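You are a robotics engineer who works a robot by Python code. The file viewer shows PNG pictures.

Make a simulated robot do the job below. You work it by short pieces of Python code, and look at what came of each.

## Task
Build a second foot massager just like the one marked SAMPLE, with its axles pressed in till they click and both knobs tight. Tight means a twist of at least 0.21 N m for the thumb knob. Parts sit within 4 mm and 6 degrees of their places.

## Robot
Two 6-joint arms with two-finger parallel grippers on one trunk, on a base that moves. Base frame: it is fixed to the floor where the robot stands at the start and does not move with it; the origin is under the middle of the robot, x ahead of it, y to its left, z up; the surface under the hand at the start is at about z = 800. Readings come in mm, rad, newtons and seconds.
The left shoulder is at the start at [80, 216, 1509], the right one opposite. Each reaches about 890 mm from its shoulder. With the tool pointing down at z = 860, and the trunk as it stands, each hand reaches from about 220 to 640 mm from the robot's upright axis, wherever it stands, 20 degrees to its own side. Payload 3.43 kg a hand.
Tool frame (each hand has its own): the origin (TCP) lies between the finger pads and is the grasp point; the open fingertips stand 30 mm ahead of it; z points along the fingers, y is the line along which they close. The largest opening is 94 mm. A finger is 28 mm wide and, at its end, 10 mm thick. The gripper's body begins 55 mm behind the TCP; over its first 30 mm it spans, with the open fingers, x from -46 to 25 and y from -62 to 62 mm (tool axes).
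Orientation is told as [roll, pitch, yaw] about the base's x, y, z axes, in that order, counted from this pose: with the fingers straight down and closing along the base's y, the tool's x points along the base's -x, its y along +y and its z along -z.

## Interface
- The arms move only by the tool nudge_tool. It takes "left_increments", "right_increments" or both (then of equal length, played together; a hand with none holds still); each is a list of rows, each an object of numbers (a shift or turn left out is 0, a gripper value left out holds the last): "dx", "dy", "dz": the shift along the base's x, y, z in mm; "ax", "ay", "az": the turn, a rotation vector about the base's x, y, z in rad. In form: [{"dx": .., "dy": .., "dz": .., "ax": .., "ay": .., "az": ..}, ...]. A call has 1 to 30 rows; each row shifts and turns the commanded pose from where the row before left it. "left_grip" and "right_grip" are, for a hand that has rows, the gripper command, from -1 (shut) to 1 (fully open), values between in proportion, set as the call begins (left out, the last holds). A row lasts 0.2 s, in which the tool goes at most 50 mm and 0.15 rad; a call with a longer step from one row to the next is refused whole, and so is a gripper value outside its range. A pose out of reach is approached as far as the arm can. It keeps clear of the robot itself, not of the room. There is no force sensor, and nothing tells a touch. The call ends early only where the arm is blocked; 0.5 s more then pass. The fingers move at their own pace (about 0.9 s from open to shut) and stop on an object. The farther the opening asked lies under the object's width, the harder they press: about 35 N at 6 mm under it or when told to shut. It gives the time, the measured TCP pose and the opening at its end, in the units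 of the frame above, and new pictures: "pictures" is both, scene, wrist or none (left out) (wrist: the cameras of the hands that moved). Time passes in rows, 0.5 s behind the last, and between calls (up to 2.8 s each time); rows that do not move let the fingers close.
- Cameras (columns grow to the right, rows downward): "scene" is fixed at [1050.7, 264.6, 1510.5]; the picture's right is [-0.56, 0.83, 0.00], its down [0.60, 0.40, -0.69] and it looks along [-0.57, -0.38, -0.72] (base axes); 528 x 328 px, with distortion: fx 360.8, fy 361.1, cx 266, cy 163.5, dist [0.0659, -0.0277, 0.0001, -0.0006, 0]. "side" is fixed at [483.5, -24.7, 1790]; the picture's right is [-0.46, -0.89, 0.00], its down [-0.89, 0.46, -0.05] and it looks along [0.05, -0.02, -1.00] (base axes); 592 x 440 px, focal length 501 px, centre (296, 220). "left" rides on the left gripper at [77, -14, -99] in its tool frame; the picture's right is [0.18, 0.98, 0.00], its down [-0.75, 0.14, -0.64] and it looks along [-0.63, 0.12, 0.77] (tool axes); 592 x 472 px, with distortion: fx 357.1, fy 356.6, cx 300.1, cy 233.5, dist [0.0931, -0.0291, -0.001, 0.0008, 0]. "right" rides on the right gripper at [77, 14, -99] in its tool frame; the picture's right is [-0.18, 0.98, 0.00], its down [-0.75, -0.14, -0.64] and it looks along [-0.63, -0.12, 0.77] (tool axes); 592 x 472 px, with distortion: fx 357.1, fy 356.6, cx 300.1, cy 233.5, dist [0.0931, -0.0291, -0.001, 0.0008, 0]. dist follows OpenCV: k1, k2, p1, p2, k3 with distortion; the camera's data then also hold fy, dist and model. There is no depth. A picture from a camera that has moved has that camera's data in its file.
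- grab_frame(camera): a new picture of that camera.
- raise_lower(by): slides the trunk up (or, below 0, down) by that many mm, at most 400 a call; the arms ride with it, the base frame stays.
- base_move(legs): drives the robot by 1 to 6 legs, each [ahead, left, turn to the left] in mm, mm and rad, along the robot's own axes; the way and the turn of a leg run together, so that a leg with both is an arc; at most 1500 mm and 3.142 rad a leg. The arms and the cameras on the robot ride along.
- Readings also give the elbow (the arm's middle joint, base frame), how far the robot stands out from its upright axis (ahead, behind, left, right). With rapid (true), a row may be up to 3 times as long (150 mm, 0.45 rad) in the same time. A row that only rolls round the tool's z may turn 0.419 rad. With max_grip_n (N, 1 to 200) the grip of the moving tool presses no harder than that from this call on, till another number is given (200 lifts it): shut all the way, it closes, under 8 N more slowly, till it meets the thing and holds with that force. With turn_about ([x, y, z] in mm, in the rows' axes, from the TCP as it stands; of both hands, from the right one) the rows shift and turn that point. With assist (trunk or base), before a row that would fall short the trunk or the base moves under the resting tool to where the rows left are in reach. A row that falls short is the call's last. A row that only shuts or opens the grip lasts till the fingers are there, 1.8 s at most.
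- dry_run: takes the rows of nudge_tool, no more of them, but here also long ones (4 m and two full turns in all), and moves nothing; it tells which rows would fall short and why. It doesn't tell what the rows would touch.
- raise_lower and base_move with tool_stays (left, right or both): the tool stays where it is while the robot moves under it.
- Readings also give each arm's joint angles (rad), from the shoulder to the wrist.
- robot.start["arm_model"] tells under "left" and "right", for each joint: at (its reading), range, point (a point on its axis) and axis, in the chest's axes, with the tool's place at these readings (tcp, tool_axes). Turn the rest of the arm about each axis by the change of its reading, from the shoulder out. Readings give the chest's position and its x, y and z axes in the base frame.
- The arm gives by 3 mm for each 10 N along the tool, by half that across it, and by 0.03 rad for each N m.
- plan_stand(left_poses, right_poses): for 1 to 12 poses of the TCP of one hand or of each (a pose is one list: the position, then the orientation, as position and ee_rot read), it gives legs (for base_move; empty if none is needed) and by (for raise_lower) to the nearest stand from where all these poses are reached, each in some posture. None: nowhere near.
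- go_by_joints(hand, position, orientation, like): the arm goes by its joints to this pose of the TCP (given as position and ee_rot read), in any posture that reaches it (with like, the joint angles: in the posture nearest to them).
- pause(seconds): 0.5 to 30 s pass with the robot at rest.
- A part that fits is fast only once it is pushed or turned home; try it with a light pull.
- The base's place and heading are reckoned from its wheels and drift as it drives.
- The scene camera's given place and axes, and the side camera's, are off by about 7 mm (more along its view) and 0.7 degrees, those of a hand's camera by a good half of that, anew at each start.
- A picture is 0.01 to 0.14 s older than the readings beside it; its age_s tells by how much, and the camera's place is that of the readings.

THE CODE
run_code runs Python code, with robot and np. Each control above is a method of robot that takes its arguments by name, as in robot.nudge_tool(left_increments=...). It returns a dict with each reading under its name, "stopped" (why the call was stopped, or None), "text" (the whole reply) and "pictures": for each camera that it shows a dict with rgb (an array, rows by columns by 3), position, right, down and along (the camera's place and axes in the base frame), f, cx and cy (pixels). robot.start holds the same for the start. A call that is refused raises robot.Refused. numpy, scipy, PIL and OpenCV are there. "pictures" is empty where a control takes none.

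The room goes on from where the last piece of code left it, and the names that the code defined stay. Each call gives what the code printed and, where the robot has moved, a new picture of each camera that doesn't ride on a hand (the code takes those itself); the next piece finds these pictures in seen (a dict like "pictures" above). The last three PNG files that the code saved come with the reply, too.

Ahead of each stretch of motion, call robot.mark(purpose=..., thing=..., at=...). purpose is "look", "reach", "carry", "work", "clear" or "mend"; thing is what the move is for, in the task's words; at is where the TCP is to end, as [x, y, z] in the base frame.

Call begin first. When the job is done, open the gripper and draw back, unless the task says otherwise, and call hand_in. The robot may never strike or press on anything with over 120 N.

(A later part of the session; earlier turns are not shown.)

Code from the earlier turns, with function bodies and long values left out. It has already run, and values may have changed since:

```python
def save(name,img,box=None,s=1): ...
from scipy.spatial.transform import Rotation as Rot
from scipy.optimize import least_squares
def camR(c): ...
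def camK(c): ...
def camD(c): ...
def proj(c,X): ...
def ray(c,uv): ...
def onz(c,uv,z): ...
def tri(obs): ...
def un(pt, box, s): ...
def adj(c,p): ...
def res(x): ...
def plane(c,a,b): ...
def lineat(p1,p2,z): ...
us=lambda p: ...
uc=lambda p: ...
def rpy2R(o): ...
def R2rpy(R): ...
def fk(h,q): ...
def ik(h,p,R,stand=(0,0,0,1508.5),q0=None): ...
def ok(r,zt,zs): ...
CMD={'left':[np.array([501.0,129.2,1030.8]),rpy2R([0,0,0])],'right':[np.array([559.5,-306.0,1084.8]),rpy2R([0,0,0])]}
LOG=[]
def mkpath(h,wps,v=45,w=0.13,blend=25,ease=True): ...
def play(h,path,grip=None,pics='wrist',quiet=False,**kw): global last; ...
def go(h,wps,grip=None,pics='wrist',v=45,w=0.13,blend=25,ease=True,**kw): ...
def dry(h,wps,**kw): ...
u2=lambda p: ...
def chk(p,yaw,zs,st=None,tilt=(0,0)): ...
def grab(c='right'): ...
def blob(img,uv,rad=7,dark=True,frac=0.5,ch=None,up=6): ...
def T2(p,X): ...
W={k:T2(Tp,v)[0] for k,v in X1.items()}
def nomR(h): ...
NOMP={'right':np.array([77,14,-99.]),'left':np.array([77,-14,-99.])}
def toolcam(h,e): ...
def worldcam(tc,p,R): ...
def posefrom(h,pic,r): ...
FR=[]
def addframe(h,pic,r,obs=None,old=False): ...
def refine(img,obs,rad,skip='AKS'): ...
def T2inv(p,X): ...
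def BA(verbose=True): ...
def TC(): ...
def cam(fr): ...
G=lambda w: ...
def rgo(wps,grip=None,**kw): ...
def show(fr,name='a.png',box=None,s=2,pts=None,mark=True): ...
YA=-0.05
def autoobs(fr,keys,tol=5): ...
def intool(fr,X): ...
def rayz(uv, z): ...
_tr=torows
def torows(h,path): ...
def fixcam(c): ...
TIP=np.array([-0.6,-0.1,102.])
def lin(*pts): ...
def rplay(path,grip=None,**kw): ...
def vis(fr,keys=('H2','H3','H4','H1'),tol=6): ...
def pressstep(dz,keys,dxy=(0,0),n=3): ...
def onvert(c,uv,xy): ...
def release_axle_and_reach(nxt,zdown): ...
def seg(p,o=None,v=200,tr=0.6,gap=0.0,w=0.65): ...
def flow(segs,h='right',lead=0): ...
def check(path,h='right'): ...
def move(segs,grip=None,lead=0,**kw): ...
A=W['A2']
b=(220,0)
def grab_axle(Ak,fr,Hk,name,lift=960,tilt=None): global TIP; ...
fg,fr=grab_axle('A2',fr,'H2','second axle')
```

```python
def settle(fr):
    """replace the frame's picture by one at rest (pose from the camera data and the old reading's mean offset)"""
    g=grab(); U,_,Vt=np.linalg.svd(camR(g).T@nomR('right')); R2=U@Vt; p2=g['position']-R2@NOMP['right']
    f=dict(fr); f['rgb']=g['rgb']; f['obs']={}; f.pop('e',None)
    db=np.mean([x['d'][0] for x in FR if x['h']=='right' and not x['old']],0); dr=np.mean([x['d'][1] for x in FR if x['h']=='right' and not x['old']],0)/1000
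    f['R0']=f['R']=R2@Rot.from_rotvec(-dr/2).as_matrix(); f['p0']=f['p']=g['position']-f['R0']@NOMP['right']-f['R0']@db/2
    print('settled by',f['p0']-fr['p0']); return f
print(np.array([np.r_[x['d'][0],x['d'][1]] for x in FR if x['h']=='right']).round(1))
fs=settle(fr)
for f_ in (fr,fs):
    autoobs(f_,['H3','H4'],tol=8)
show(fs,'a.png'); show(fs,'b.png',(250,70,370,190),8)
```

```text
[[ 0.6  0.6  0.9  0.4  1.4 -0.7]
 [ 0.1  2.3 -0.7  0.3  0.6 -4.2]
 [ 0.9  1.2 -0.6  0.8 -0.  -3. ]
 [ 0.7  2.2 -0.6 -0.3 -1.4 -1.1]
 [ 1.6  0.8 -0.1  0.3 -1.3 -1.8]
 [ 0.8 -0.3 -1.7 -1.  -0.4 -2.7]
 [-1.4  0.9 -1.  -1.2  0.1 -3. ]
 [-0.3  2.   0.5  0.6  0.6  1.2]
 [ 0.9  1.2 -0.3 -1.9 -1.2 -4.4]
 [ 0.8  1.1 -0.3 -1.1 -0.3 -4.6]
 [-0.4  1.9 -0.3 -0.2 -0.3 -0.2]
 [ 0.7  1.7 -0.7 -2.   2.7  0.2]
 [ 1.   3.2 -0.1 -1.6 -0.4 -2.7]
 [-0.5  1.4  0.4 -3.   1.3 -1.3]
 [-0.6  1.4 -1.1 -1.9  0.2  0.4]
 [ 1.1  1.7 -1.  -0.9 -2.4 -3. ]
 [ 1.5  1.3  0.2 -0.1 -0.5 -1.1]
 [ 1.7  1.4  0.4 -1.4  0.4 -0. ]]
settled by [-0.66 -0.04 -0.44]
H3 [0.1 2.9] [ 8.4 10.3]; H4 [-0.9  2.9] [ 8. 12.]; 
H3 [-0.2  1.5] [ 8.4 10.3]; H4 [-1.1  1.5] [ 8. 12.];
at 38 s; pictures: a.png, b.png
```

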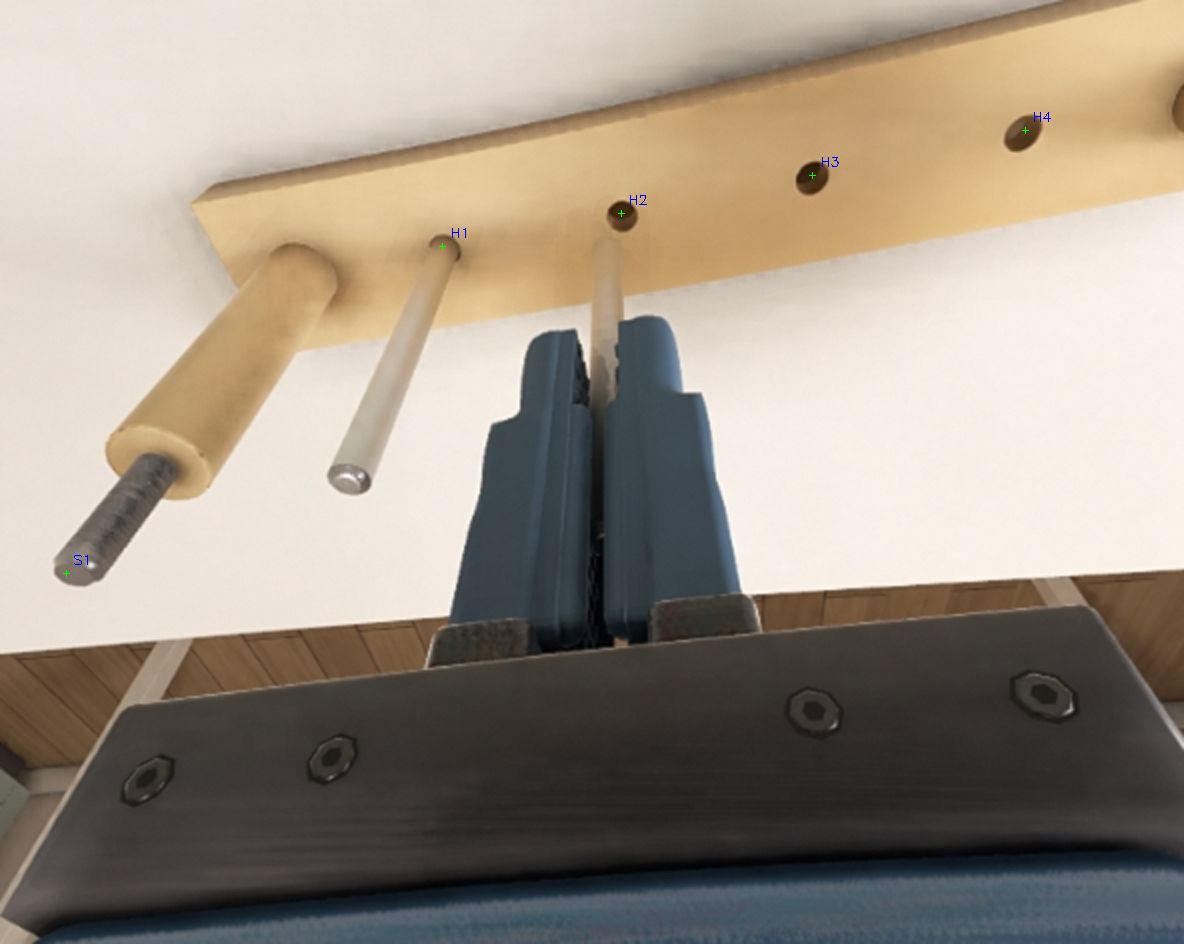

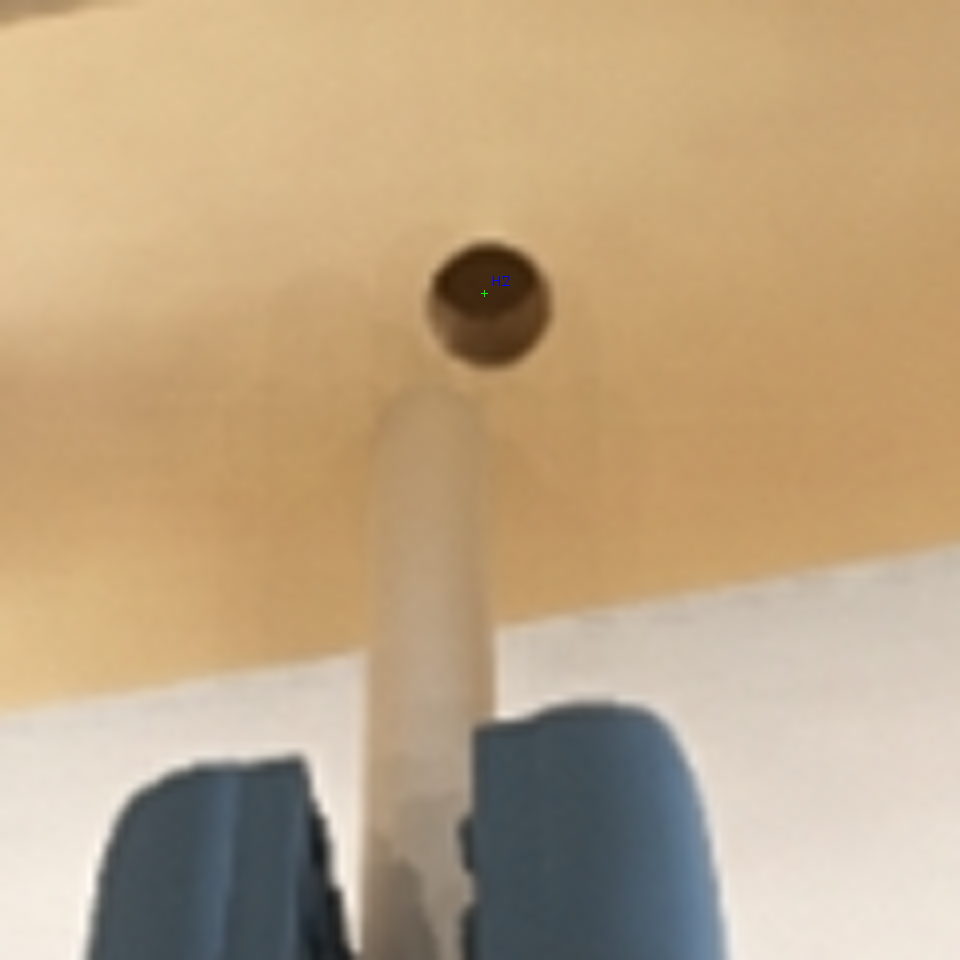

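```python
torows=_tr
fr['obs']={}
ZH=W['H1'][2]
def holeintool(f,uv):
    return intool(f,onz(cam(f),uv,ZH)[0])
h=holeintool(fs,blob(fs['rgb'],un((490,304),(250,70),8),14,frac=.6)[0]); print(h,fs['p'],fr['p0'])
for z in (97,99,101): print(rayz(un((431,432),(250,70),8),z))
TIP=np.array([0.2,0,101.0])
pn=(fs['p']+fr['p0'])/2
CMD['right'][0]=pn.copy()
d=fs['R']@(h-TIP); print(d)
c=pn+d+[0,0,2.5]
fr=move([seg(c,v=20,tr=.4)])
```

```text
[  2.62   4.72 111.4 ] [784.92 -36.88 928.16] [785.58 -36.84 928.6 ]
[ 0.11 -0.06 97.  ]
[-0.73 -0.21 99.  ]
[ -1.56  -0.35 101.  ]
[ -2.19   4.88 -10.37]
t 39.0 n 5 cmd [783.05 -31.98 920.51] err [ 0.95 -0.82  0.59] roterr mrad [ 3.15  2.84 -3.  ] w 6.8 chest z 1397.1
at 39 s; pictures: scene, side
```

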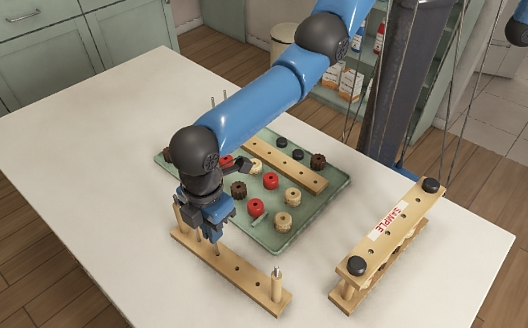

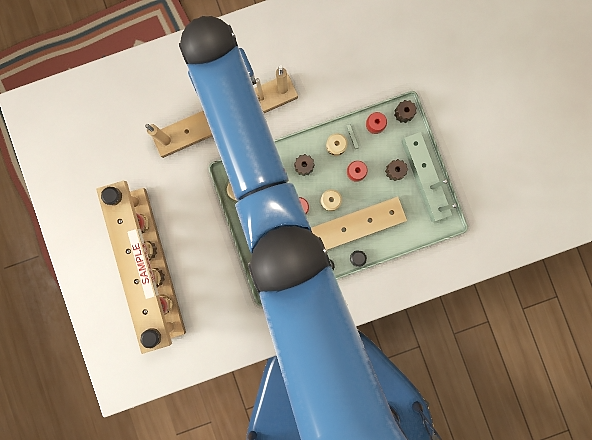

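```python
fs=settle(fr); show(fs,'b.png',(250,70,370,190),8)
```

```text
settled by [-0.16 -0.14 -0.69]
at 39 s; pictures: b.png
```

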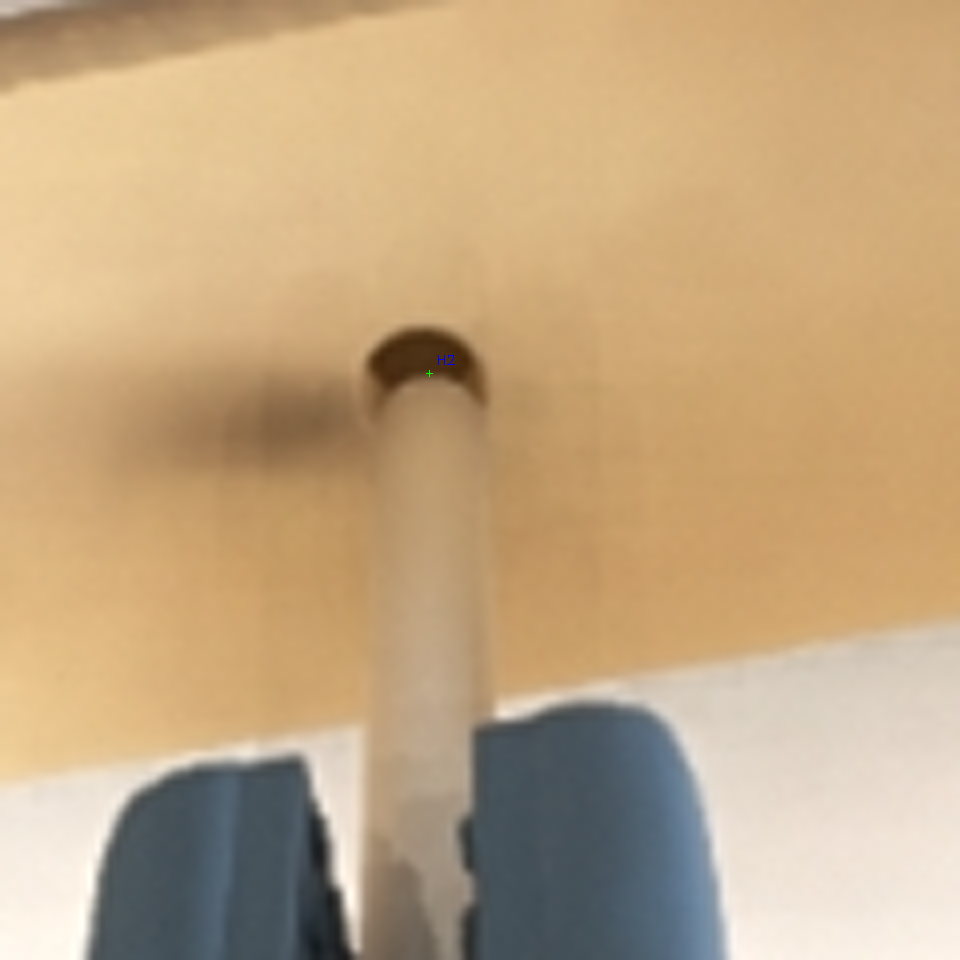

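```python
print(holeintool(fs,un((425,387),(250,70),8)))
def press_axle(name,keys,dxy=(0,0),zb=906.8):
    c=CMD['right'][0]+[dxy[0],dxy[1],0]
    robot.mark(purpose='work',thing=name+': press in till it clicks, then a light pull',at=[c[0],c[1],zb])
    f1=move([seg((c[0],c[1],c[2]-7),v=14,tr=.2),seg((c[0],c[1],zb-8.5),v=20,tr=.2)])
    autoobs(f1,keys,tol=9); o1=f1['obs']; f1['obs']={}; print('pressed',f1['p'],last['chest axes'][2])
    return f1,o1
def pull_axle(f1,o1,keys,up=3.2):
    c=CMD['right'][0].copy(); c[2]=f1['p'][2]+up
    f2=move([seg(c,v=25,tr=.2)])
    autoobs(f2,keys,tol=12); o2=f2['obs']; f2['obs']={}
    print('pulled',f2['p']-f1['p'],'picture shift',{k:o2[k]-o1[k] for k in o2 if k in o1})
    save('a.png',np.concatenate([f1['rgb'][60:200,170:430],f2['rgb'][60:200,170:430]],0),None,4); return f2
f1,o1=press_axle('second axle',['H3','H4'],(0,-0.2))
if f1['p'][2]<909: f2=pull_axle(f1,o1,['H3','H4'])
else: show(f1,'a.png')
```

```text
[  0.83  -0.36 103.19]
t 41.1 n 8 cmd [783.05 -32.18 898.3 ] err [-0.45 -0.92  8.  ] roterr mrad [-2.1  -1.89 -3.  ] w 6.8 chest z 1398.6 
H3 [-2.2  2.8] [ 8.3 10. ]; H4 [-3.3  2.9] [ 7.9 11.9]; 
pressed [782.51 -32.75 906.72] [-0.0028, 0.0003, 1.0]
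t 42.1 n 4 cmd [783.05 -32.18 909.92] err [ 2.45 -0.02 -2.72] roterr mrad [ 0.1  2.  -1. ] w 6.8 chest z 1397.8 
H3 [0.  6.3] [ 8.2 10. ]; H4 [-1.7  6.5] [ 7.8 11.8]; 
pulled [2.5  1.02 0.02] picture shift {'H3': array([-0.04, -0.08]), 'H4': array([-0.08, -0.11])}
at 42 s; pictures: scene, side, a.png
```

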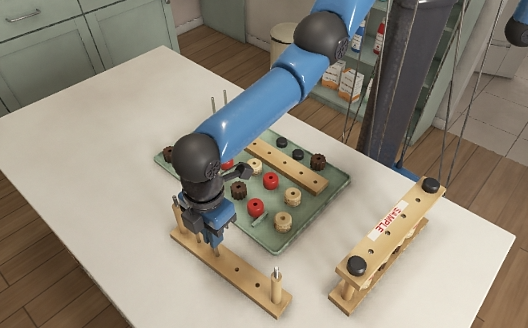

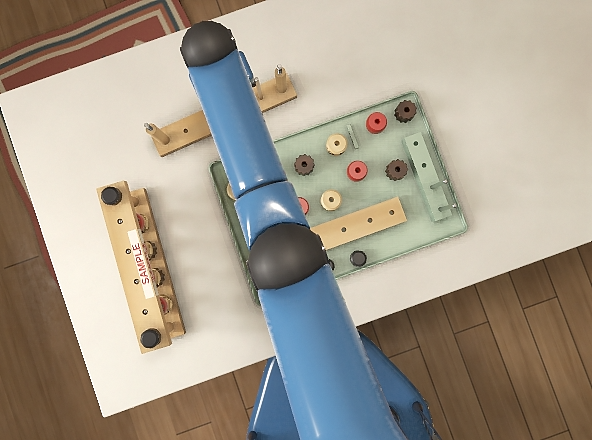

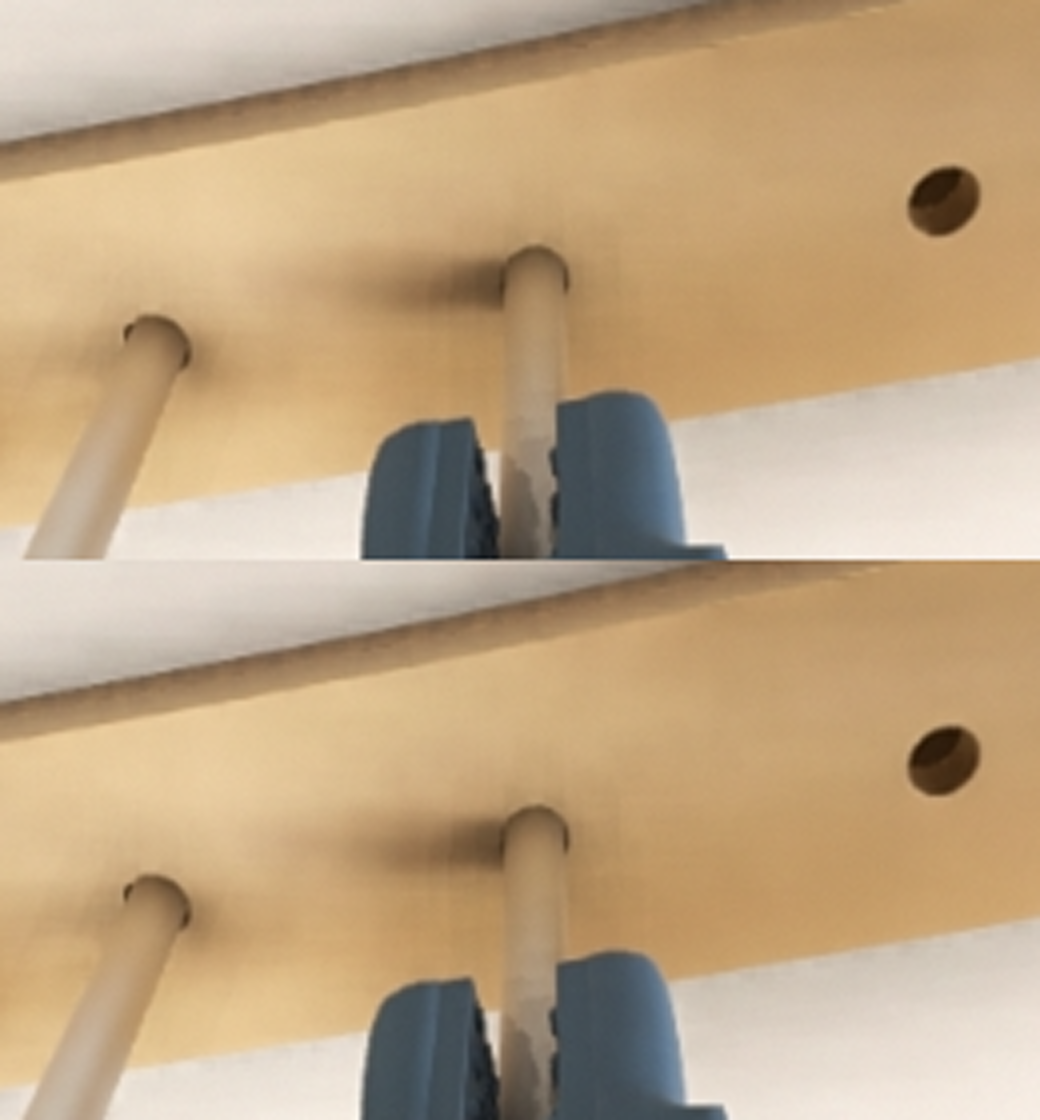

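```python
def next_axle(Ak,name,zb=906.5):
    c=CMD['right'][0].copy(); c[2]=zb
    robot.mark(purpose='clear',thing='axle in the frame',at=[c[0]-45,c[1],935])
    rplay(lin(c,c,c),grip=24)
    A=W[Ak]; robot.mark(purpose='reach',thing=name,at=[A[0],A[1],905])
    return move([seg((c[0]-55,c[1]+2,930),v=140,tr=.5,gap=0.3),seg((A[0]+50,A[1]-3,920),tr=.8,gap=0.6),seg((A[0],A[1],905),v=90,tr=.5)],grip=None)
CMD['right'][0]+=[0.8,-0.5,0]
for p in [(473,-300,943),(428,-294,940),(428,-294,905),(478,-297,920),(470,-250,945)]: print(p,chk(p,YA,1398,st=np.array([-27,117,0.8284]))[0])
```

```text
(473, -300, 943) [ 1.68  0.26  0.    1.71 -0.   -1.97 -0.8 ]
(428, -294, 940) [ 1.76  0.18  0.    1.82 -0.   -2.   -0.88]
(428, -294, 905) [ 1.76  0.15  0.    1.74 -0.   -1.89 -0.88]
(478, -297, 920) [ 1.67  0.25  0.    1.65 -0.   -1.9  -0.79]
(470, -250, 945) [ 1.61  0.17  0.    1.85 -0.   -2.02 -0.73]
at 42 s; pictures: none, as the robot has not moved
```

```python
def next_axle(Ak,name,zb=906.5):
    c=CMD['right'][0].copy(); c[2]=zb
    robot.mark(purpose='clear',thing='axle in the frame',at=[c[0]-55,c[1],930])
    rplay(lin(c,c,c),grip=36)
    A=W[Ak]; robot.mark(purpose='reach',thing=name,at=[A[0],A[1],905])
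    return move([seg((c[0]-55,c[1]+2,930),v=140,tr=.5,gap=0.3),seg((A[0]+55,A[1]-3,920),tr=.8,gap=0.7),seg((A[0],A[1],905),v=90,tr=.5)])
fr=next_axle('A3','third axle')
autoobs(fr,['Bb','Rb','R0','R1','R2'])
show(fr)
```

```text
t 42.8 n 3 cmd [783.85 -32.68 906.5 ] err [-0.45  0.48 -2.1 ] roterr mrad [ 0.1  2.  -1. ] w 36.0 chest z 1397.9 
t 47.1 n 20 cmd [ 472.87 -299.83  905.  ] err [-1.07 -0.47  0.  ] roterr mrad [ 0.05  1.   -1.  ] w 36.0 chest z 1397.9 
Bb [-1.1 -1.3] [1.6 2.2]; Rb [ 0.5 -0.4] [ 6.8 11.4]; R0 [ 0.2 -0.2] [ 8.8 12.5];
at 47 s; pictures: scene, side, a.png
```

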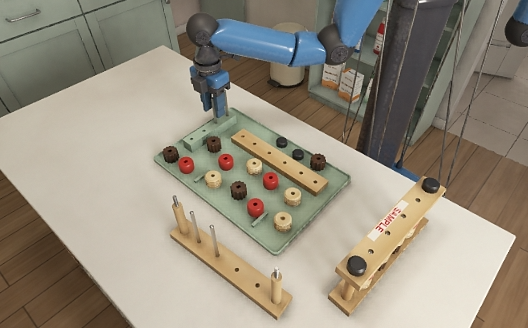

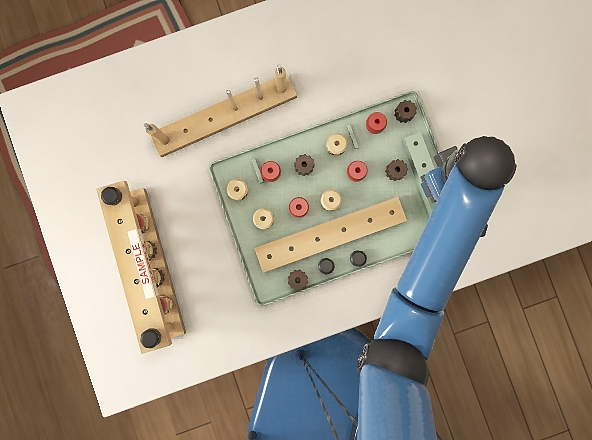

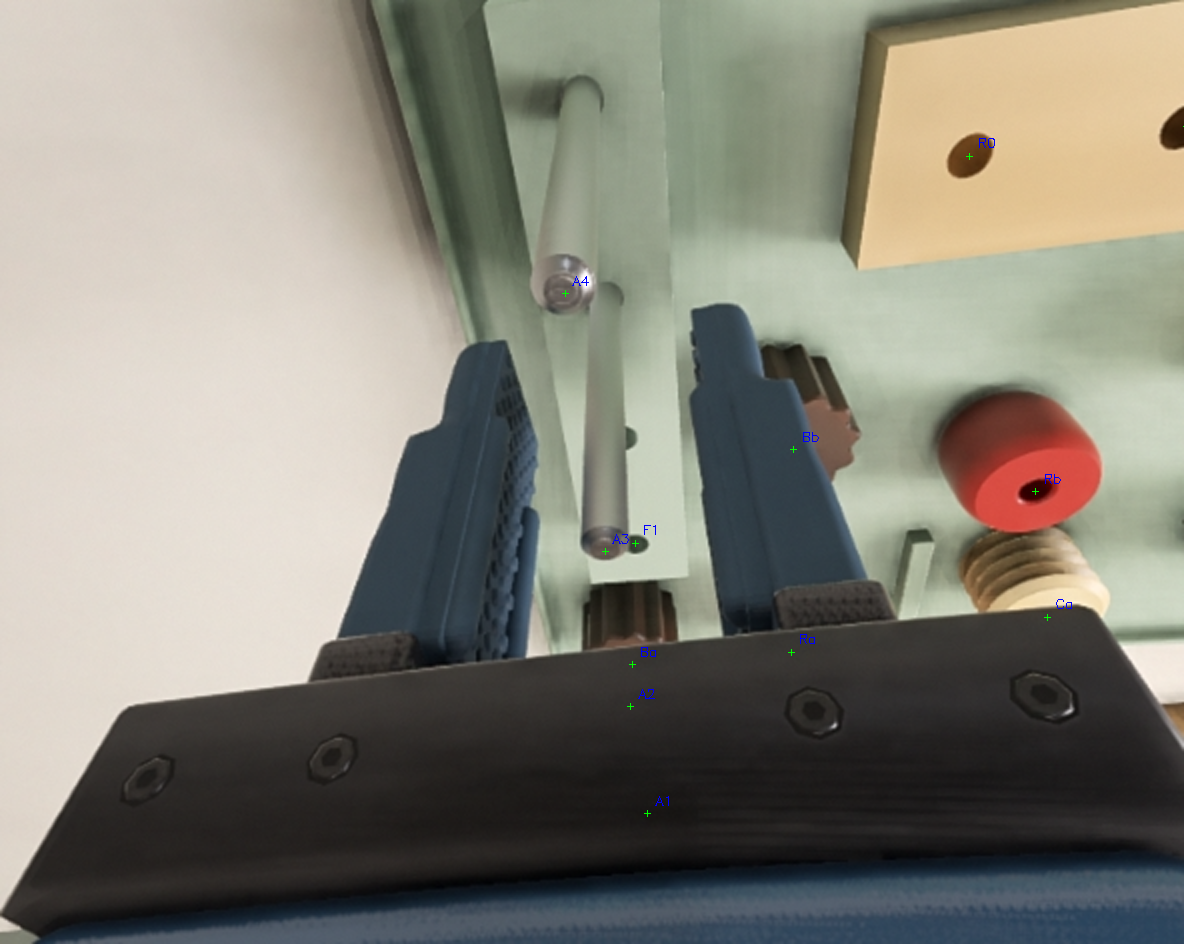

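```python
fr['obs'].pop('Bb'); fr['obs'].update(A3=np.array(u2((605,547))),A4=np.array(u2((562,292))),F1=np.array(u2((636,544))))
BA(); print(intool(fr,W['A3']),W['A4'])
SS=dict(S1=-126,H1=-81,H2=-27,H3=27,H4=81,S2=126)
FP=np.array([786.5,-4.0,-0.048])   # frame centre and yaw
ZS,ZA=939.0,924.6
def fpt(k,z=None,fp=None):
    fp=FP if fp is None else fp
    s=SS[k if k[0]!='T' else 'H'+k[1]]; z=z if z is not None else {'H':ZH,'S':ZS,'T':ZA}[k[0]]
    return np.array([fp[0]-s*np.sin(fp[2]),fp[1]+s*np.cos(fp[2]),z])
def fpts(): return {k:fpt(k) for k in ['S1','H1','H2','H3','H4','S2','T1','T2','T3','T4']}
def fitframe(f,obs,free=False):
    global FP
    tc=TC(); ks=list(obs)
    def fn(x):
        c=worldcam(tc,f['p0']+[0,0,x[3]],Rot.from_rotvec([x[4],x[5],0]).as_matrix()@f['R0'])
        return np.r_[((proj(c,[fpt(k,fp=x[:3]) for k in ks])-[obs[k] for k in ks])/.4).ravel(),x[3]/.6,x[4:]/.0012,(x[2]-FP[2])/.02]
    s=least_squares(fn,np.r_[FP,0,0,0],x_scale=[1,1,.01,1,.001,.001]); x=s.x; FP=x[:3].copy()
    f['p']=f['p0']+[0,0,x[3]]; f['R']=Rot.from_rotvec([x[4],x[5],0]).as_matrix()@f['R0']
    print('frame',FP*[1,1,1000],'dz',x[3].round(2),'res',(s.fun[:-4]*.4).round(1))
def holes(f,keys,tol=10):
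    c=cam(f); o={}
    for k in keys:
        X=fpt(k); dep=(X-c['position'])@c['along']; u=proj(c,X)[0]; rad=int(357*8.5/dep+2)
        for it in range(2):
            b=blob(f['rgb'],u if it==0 else b[0],rad,frac=.6)
            if b is None: break
        if b is not None and np.linalg.norm(b[0]-u)<tol and 7<min(b[1][:2])*dep/357<10: o[k]=b[0]
    return o
fitframe(f2,holes(f2,['H3','H4']))
def grab_axle(Ak,fr,Hk,name,lift=944,o1=None):
    t=intool(fr,W[Ak]); c=CMD['right'][0]+fr['R']@np.array([t[0],t[1],0])*0.8
    fg=rplay(lin(c,c,c),grip=0)
    H=fpt(Hk); robot.mark(purpose='carry',thing=name,at=[H[0],H[1],908])
    sg=[seg((c[0],c[1],lift),v=110,tr=.4,gap=0.6),seg((c[0]+90,c[1]+35,953),tr=.6,gap=-0.1),seg((H[0]-40,H[1]-12,955),tr=.8,gap=0),seg((H[0],H[1],926),v=100,tr=.6)]
    f2=move(sg); return fg,f2
fg,fr=grab_axle('A3',fr,'H3','third axle')
autoobs(fg,['Rb','R0']); vis(fg); print('axle in tool',intool(fg,W['A3']))
```

```text
rms 0.45 right mount [ 3.9  -0.02  2.36  5.45  1.5  -4.84] sd [0.39 0.19 1.19 1.09 1.65 1.06] g [ 13.46  29.24  23.74 -62.96  39.05  21.45  -0.02]
outliers []
[ -1.31  -0.82 -17.01] [ 428.47 -294.85  921.3 ]
frame [785.99  -5.03 -46.19] dz 0.19 res [-0.2 -0.   0.1  0. ]
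t 47.9 n 3 cmd [ 473.89 -300.53  905.  ] err [-0.09  1.83 -0.7 ] roterr mrad [ 0.05  1.   -1.  ] w 6.6 chest z 1397.9 
t 52.0 n 19 cmd [787.23  21.94 926.  ] err [-1.23  0.16 -2.6 ] roterr mrad [ 0.05  1.   -1.  ] w 6.8 chest z 1397.9 
Rb [ 1.2 -0.1] [ 6.8 11.4]; R0 [ 1.6 -0.1] [ 8.8 12.6]; 
axle in tool [  0.15  -0.7  -17.21]
at 52 s; pictures: scene, side
```

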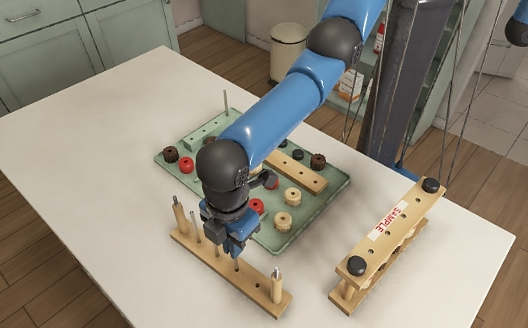

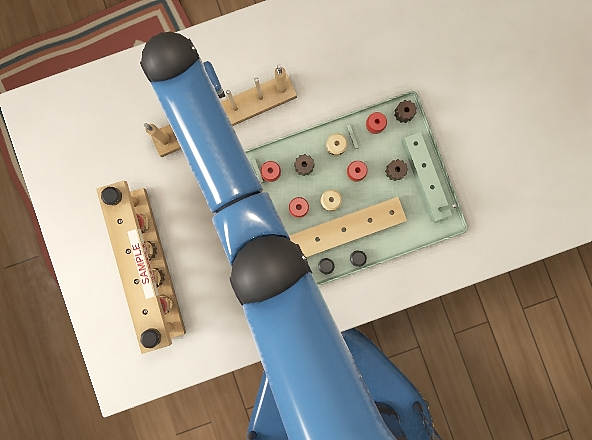

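```python
fs=settle(fr)
show(fs,'a.png',pts=fpts()); show(fs,'b.png',(250,70,370,190),8,pts=fpts())
```

```text
settled by [ 0.61 -0.19 -0.16]
at 52 s; pictures: a.png, b.png
```

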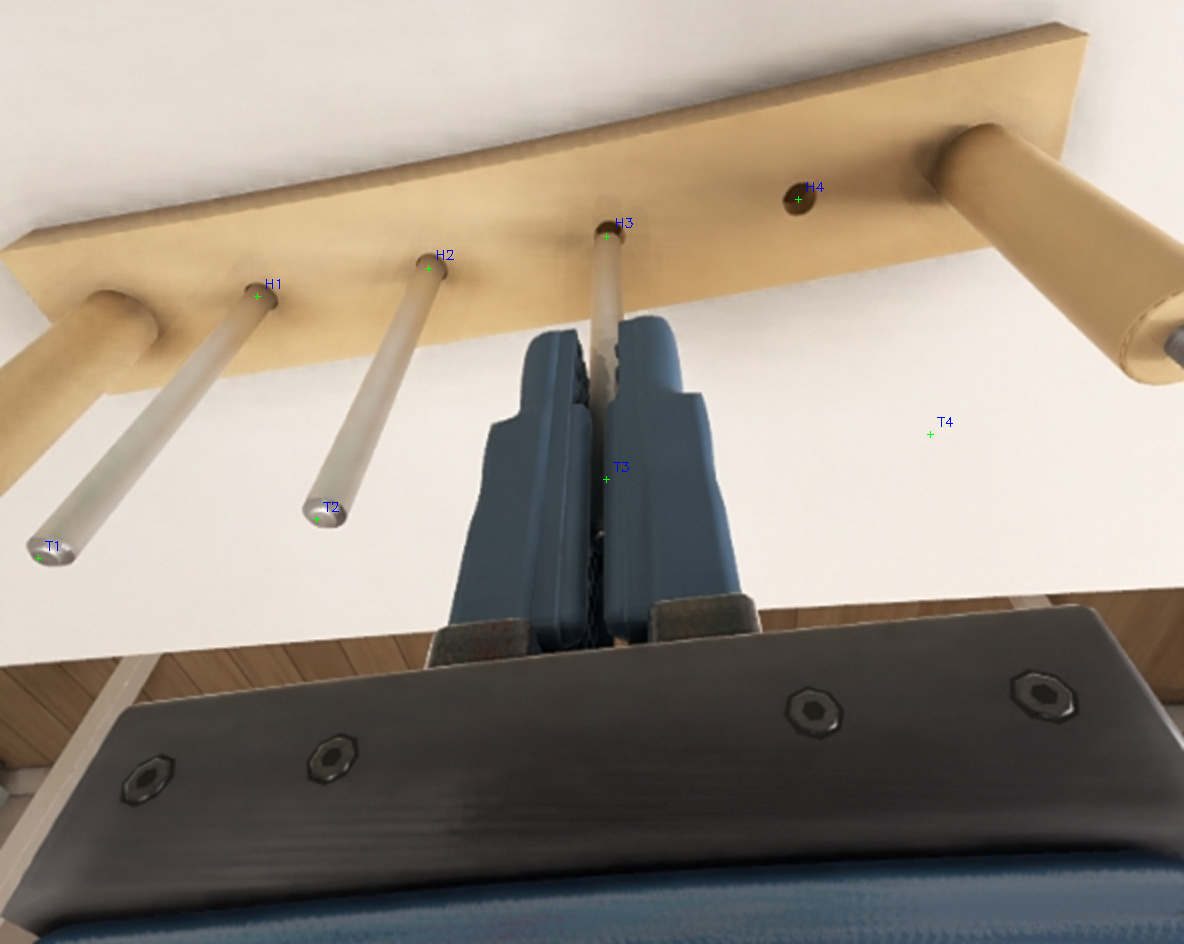

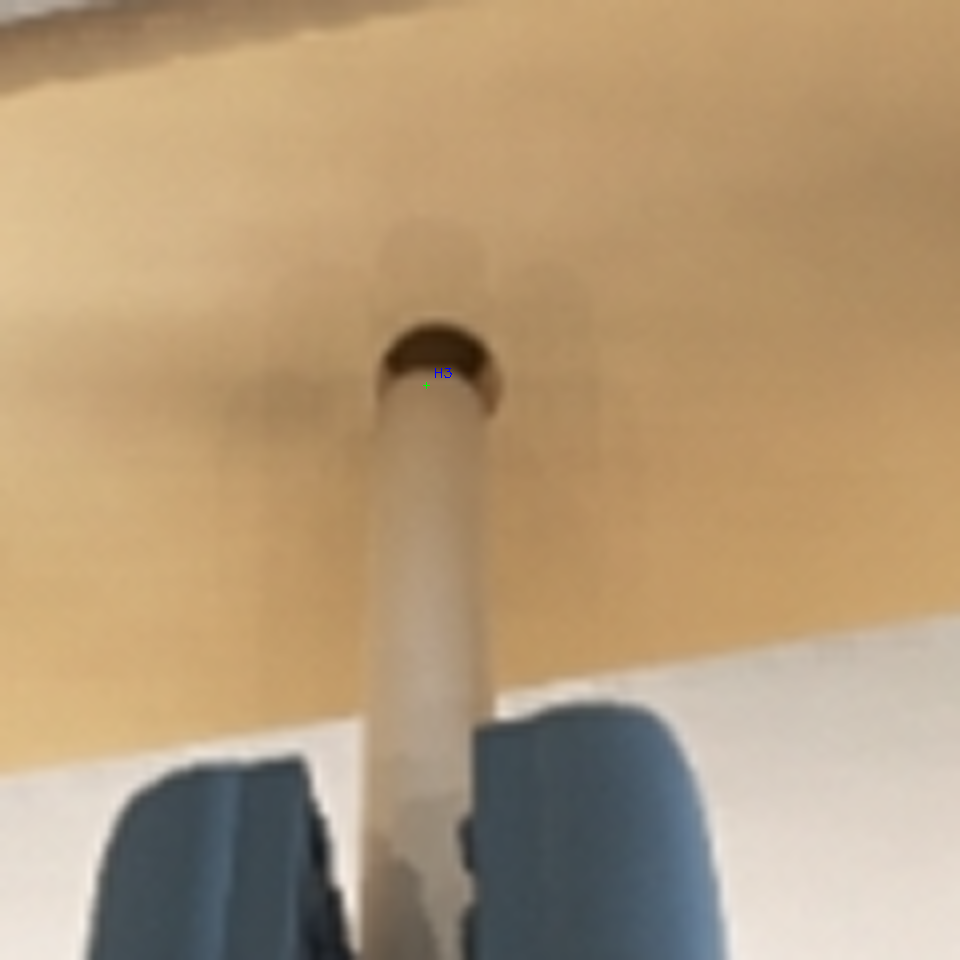

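```python
h=holeintool(fs,un((438,385),(250,70),8)); t=rayz(un((432,420),(250,70),8),99); print(h,t)
c_=cam(fs)
print(onvert(c_,u2((51,555)),onz(c_,u2((260,298)),ZH)[0]),onvert(c_,u2((324,517)),onz(c_,u2((431,268)),ZH)[0]))
d=fs['R']@np.array([h[0]-(-0.1),h[1]-t[1],0]); print(d)
def press_axle(name,keys,dxy=(0,0),zb=907.3):
    c=CMD['right'][0]+[dxy[0],dxy[1],0]
    robot.mark(purpose='work',thing=name+': press in till it clicks, then a light pull',at=[c[0],c[1],zb])
    f1=move([seg((c[0],c[1],c[2]-2),v=10,tr=.2,gap=.5),seg((c[0],c[1],c[2]-12),v=16,tr=.2),seg((c[0],c[1],zb-7.5),v=20,tr=.2)])
    o1=holes(f1,keys); print('pressed',f1['p'],last['chest axes'][2])
    return f1,o1
def pull_axle(f1,o1,keys,up=4):
    c=CMD['right'][0].copy(); c[2]=f1['p'][2]+up
    f2=move([seg(c,v=25,tr=.2)])
    o2={k:blob(f2['rgb'],o1[k],15,frac=.6)[0] for k in o1}
    print('pulled',f2['p']-f1['p'],'picture shift',{k:o2[k]-o1[k] for k in o2 if k in o1})
    save('a.png',np.concatenate([f1['rgb'][60:200,170:430],f2['rgb'][60:200,170:430]],0),None,4); return f2
f1,o1=press_axle('third axle',['H4'],d[:2])
if f1['p'][2]<909: f2=pull_axle(f1,o1,['H4'])
else: show(f1,'a.png')
```

```text
[ -0.48   0.34 106.4 ] [ 0.12 -0.   99.  ]
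[783.28 -85.11 923.08] [785.19 -30.91 923.78]
[ 0.4   0.33 -0.  ]
t 54.2 n 9 cmd [787.63  22.27 899.8 ] err [-0.03 -0.47  6.1 ] roterr mrad [ 0.1  2.  -1. ] w 6.8 chest z 1399.7 
pressed [787.15  22.95 906.79] [-0.0024, 0.0003, 1.0]
t 54.9 n 3 cmd [787.63  22.27 910.79] err [ 0.17 -0.37 -4.89] roterr mrad [ 0.1  2.  -1. ] w 6.8 chest z 1397.7 
pulled [0.2  0.08 0.01] picture shift {'H4': array([-0.02,  0.15])}
at 55 s; pictures: scene, side, a.png
```

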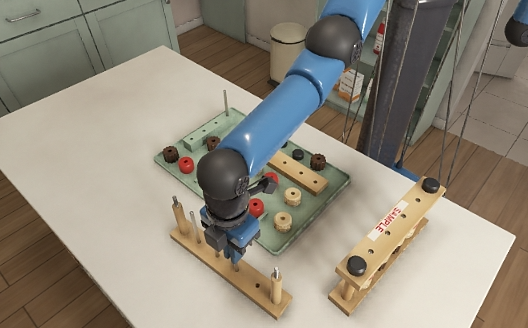

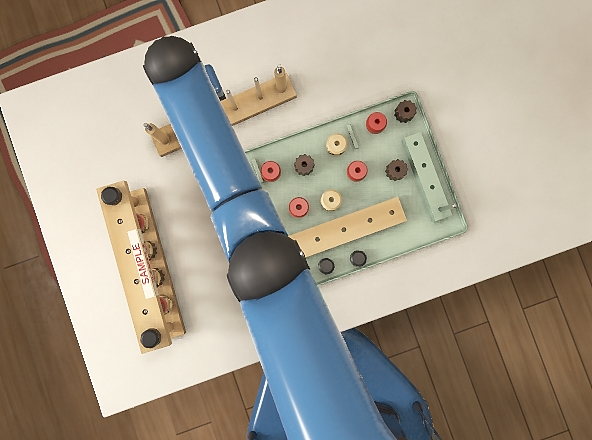

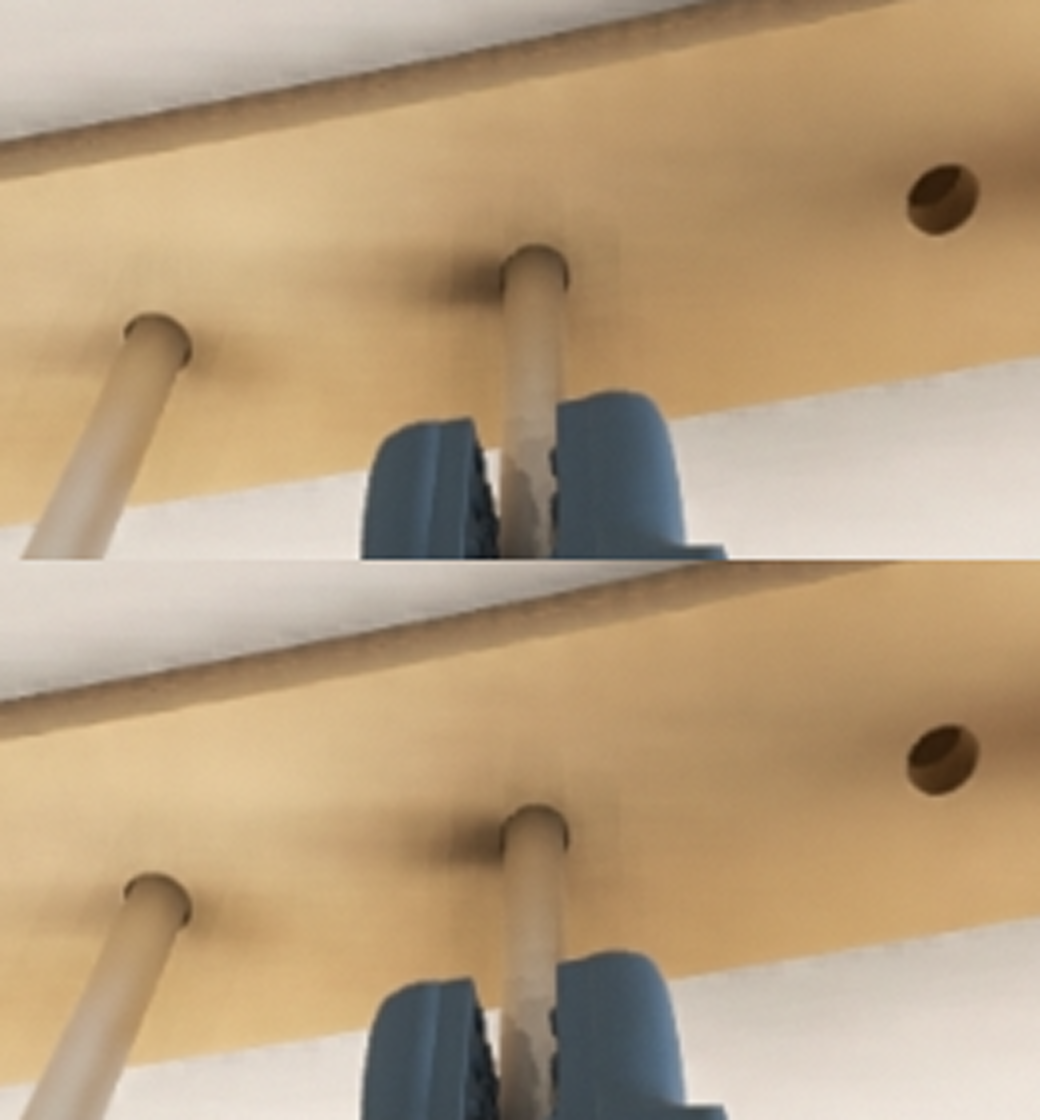

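```python
f2=pull_axle(f1,o1,['H4'],up=6)
print(last['chest axes'][2])
```

```text
t 55.5 n 2 cmd [787.63  22.27 912.79] err [ 1.27 -0.87 -2.39] roterr mrad [ 7.04  0.64 -3.  ] w 6.8 chest z 1397.9 
pulled [ 1.37 -0.37  2.72] picture shift {'H4': array([0.12, 0.23])}
[0.0009, -0.0001, 1.0]
at 55 s; pictures: scene, side, a.png
```

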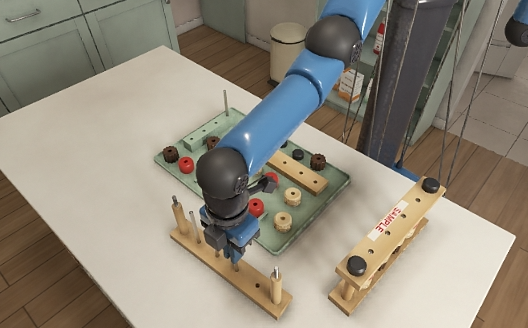

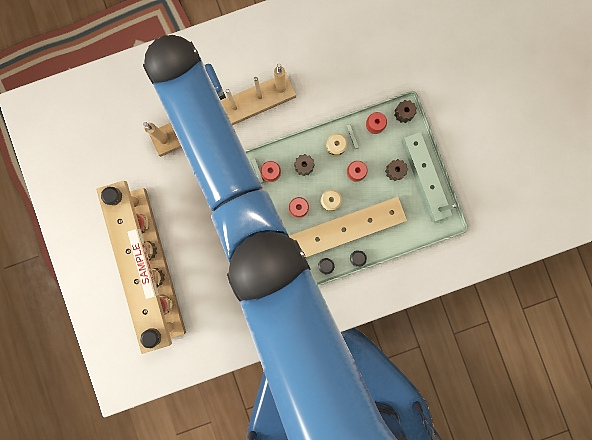

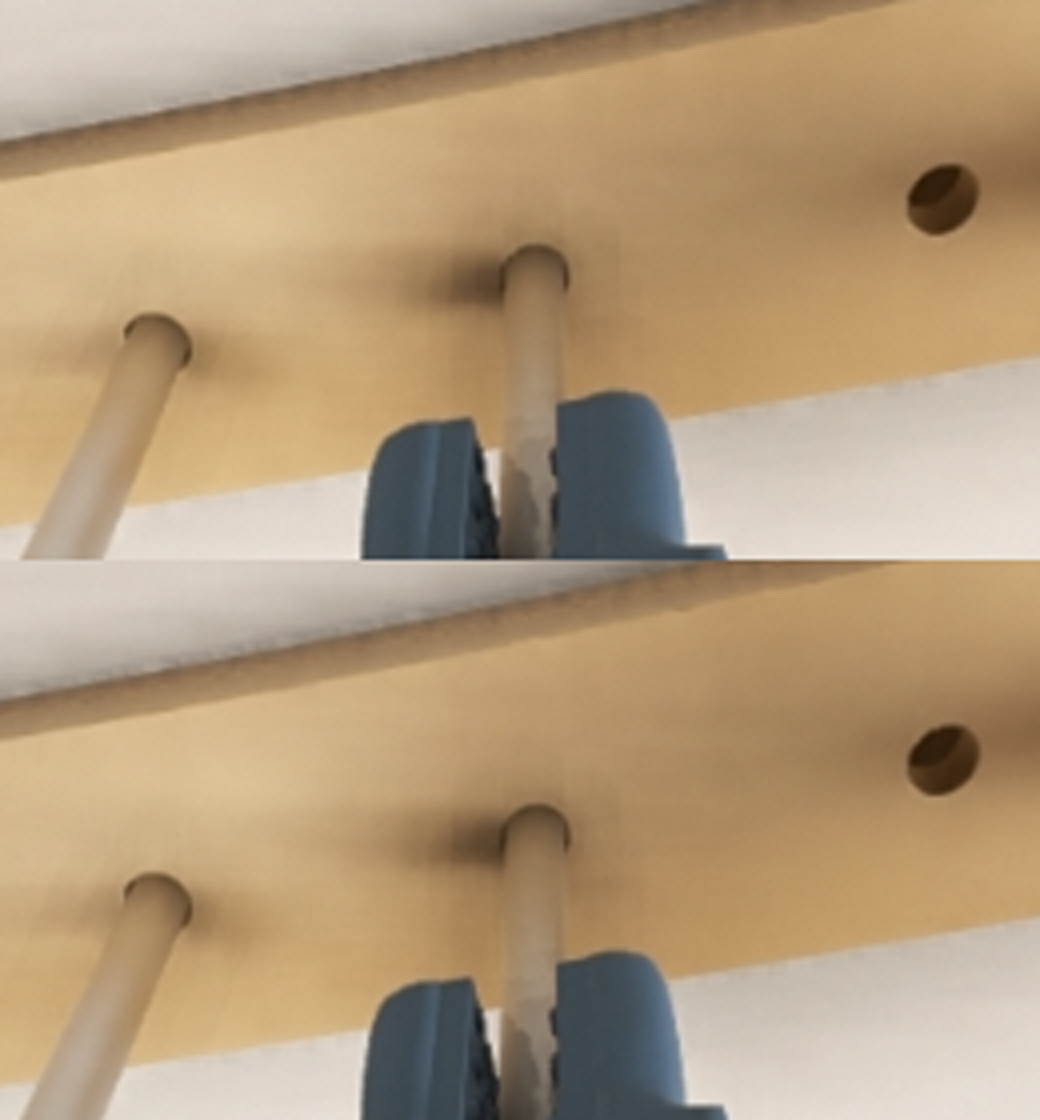

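```python
def next_axle(Ak,name,zb=907.5,zg=905):
    c=CMD['right'][0].copy(); c[2]=zb
    robot.mark(purpose='clear',thing='axle in the frame',at=[c[0]-55,c[1],930])
    f=rplay(lin(c,c,c),grip=36)
    A=W[Ak]; robot.mark(purpose='reach',thing=name,at=[A[0],A[1],zg])
    return f,move([seg((c[0]-55,c[1]+2,930),v=140,tr=.5,gap=0.3),seg((A[0]+55,A[1]-3,915),tr=.8,gap=0.7),seg((A[0],A[1],zg),v=90,tr=.5)])
ZA=923.4
f3,fr=next_axle('A4','fourth axle',zg=901)
fitframe(f3,holes(f3,['H4']))
autoobs(fr,['R0','R1'])
show(fr)
```

```text
t 56.4 n 3 cmd [787.63  22.27 907.5 ] err [ 0.27  0.63 -2.7 ] roterr mrad [-2.15 -2.89 -3.  ] w 35.6 chest z 1398.4 
t 61.2 n 22 cmd [ 428.47 -294.85  901.  ] err [-0.27  1.05 -2.  ] roterr mrad [-2.15 -2.89 -3.  ] w 35.6 chest z 1398.4 
frame [787.48  -3.93 -46.19] dz 0.0 res [-0.  0.]
R0 [ 1.7 -0.4] [ 7.8 11.4]; R1 [ 1.4 -0.2] [ 7.5 12.9];
at 61 s; pictures: scene, side, a.png
```

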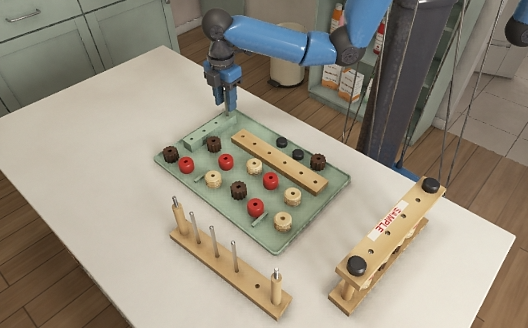

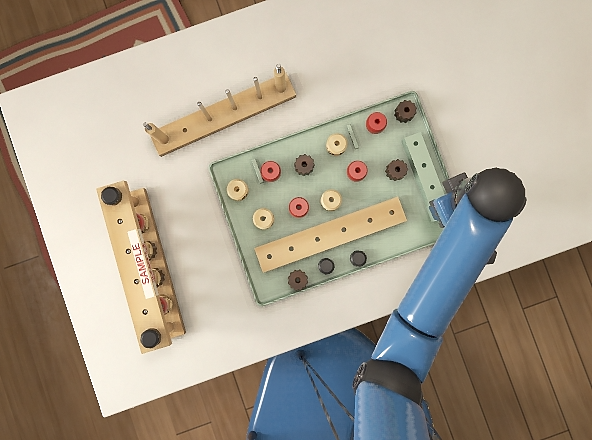

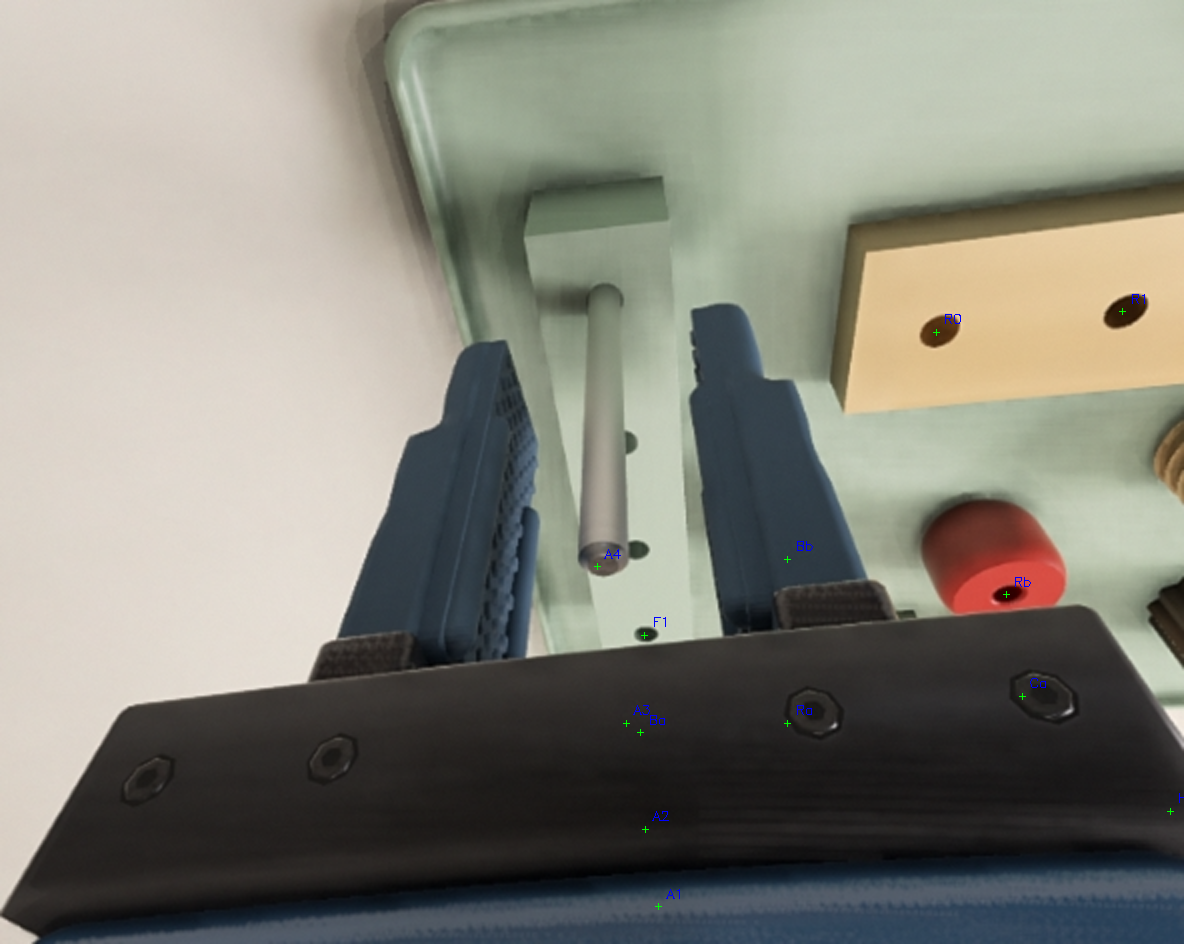

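```python
fr['obs'].update(A4=np.array(u2((603,564))),F1=np.array(u2((646,634))))
BA(); t=intool(fr,W['A4']); print(t,fr['p'])
c=CMD['right'][0]+fr['R']@np.array([t[0],t[1],0])*0.8
fg=rplay(lin(c,c,c),grip=0)
H=fpt('H4'); robot.mark(purpose='carry',thing='fourth axle',at=[H[0],H[1],903])
sg=[seg((c[0],c[1],940),v=100,tr=.4,gap=0.7),seg((c[0]+110,c[1]+30,950),tr=.6,gap=-0.1),seg((H[0]-50,H[1]-8,950),tr=.8,gap=0.2),seg((H[0]+.5,H[1],922),v=100,tr=.6)]
fr=move(sg)
autoobs(fg,['R0','R1']); vis(fg); print('axle in tool',intool(fg,W['A4']))
```

```text
rms 0.45 right mount [ 3.87  0.    2.31  5.38  1.71 -4.41] sd [0.39 0.19 1.19 1.09 1.61 1.02] g [ 13.45  29.2   23.71 -63.    39.05  21.45  -0.03]
outliers []
[ -0.15  -1.06 -21.58] [ 428.46 -293.54  899.66]
t 62.6 n 3 cmd [ 428.55 -295.71  901.  ] err [ 0.45  0.11 -1.7 ] roterr mrad [-2.15 -2.89 -3.  ] w 7.4 chest z 1398.4 
t 67.6 n 23 cmd [791.72  76.98 922.  ] err [ 1.58  1.32 -1.8 ] roterr mrad [-2.15 -2.89 -3.  ] w 7.4 chest z 1398.4 
R0 [0.1 0.4] [ 7.8 11.3]; R1 [-0.4  0.6] [ 7.4 12.8]; 
axle in tool [ -0.13  -0.04 -20.97]
at 68 s; pictures: scene, side
```

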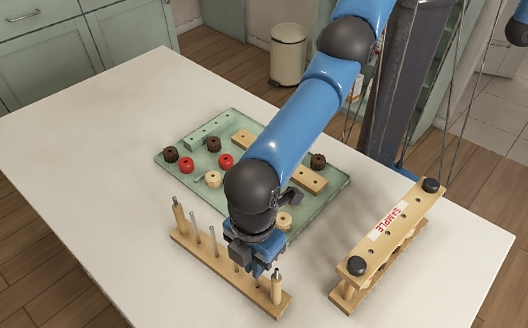

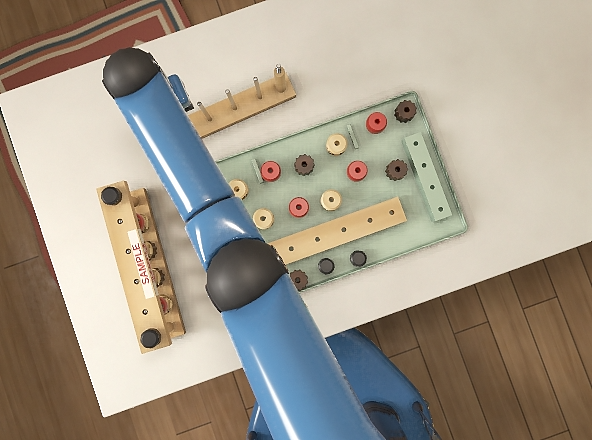

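```python
fs=settle(FR[-1])
show(fs,'a.png',pts=fpts()); show(fs,'b.png',(250,70,370,190),8,pts=fpts())
```

```text
settled by [-0.14 -0.75  0.56]
at 68 s; pictures: a.png, b.png
```

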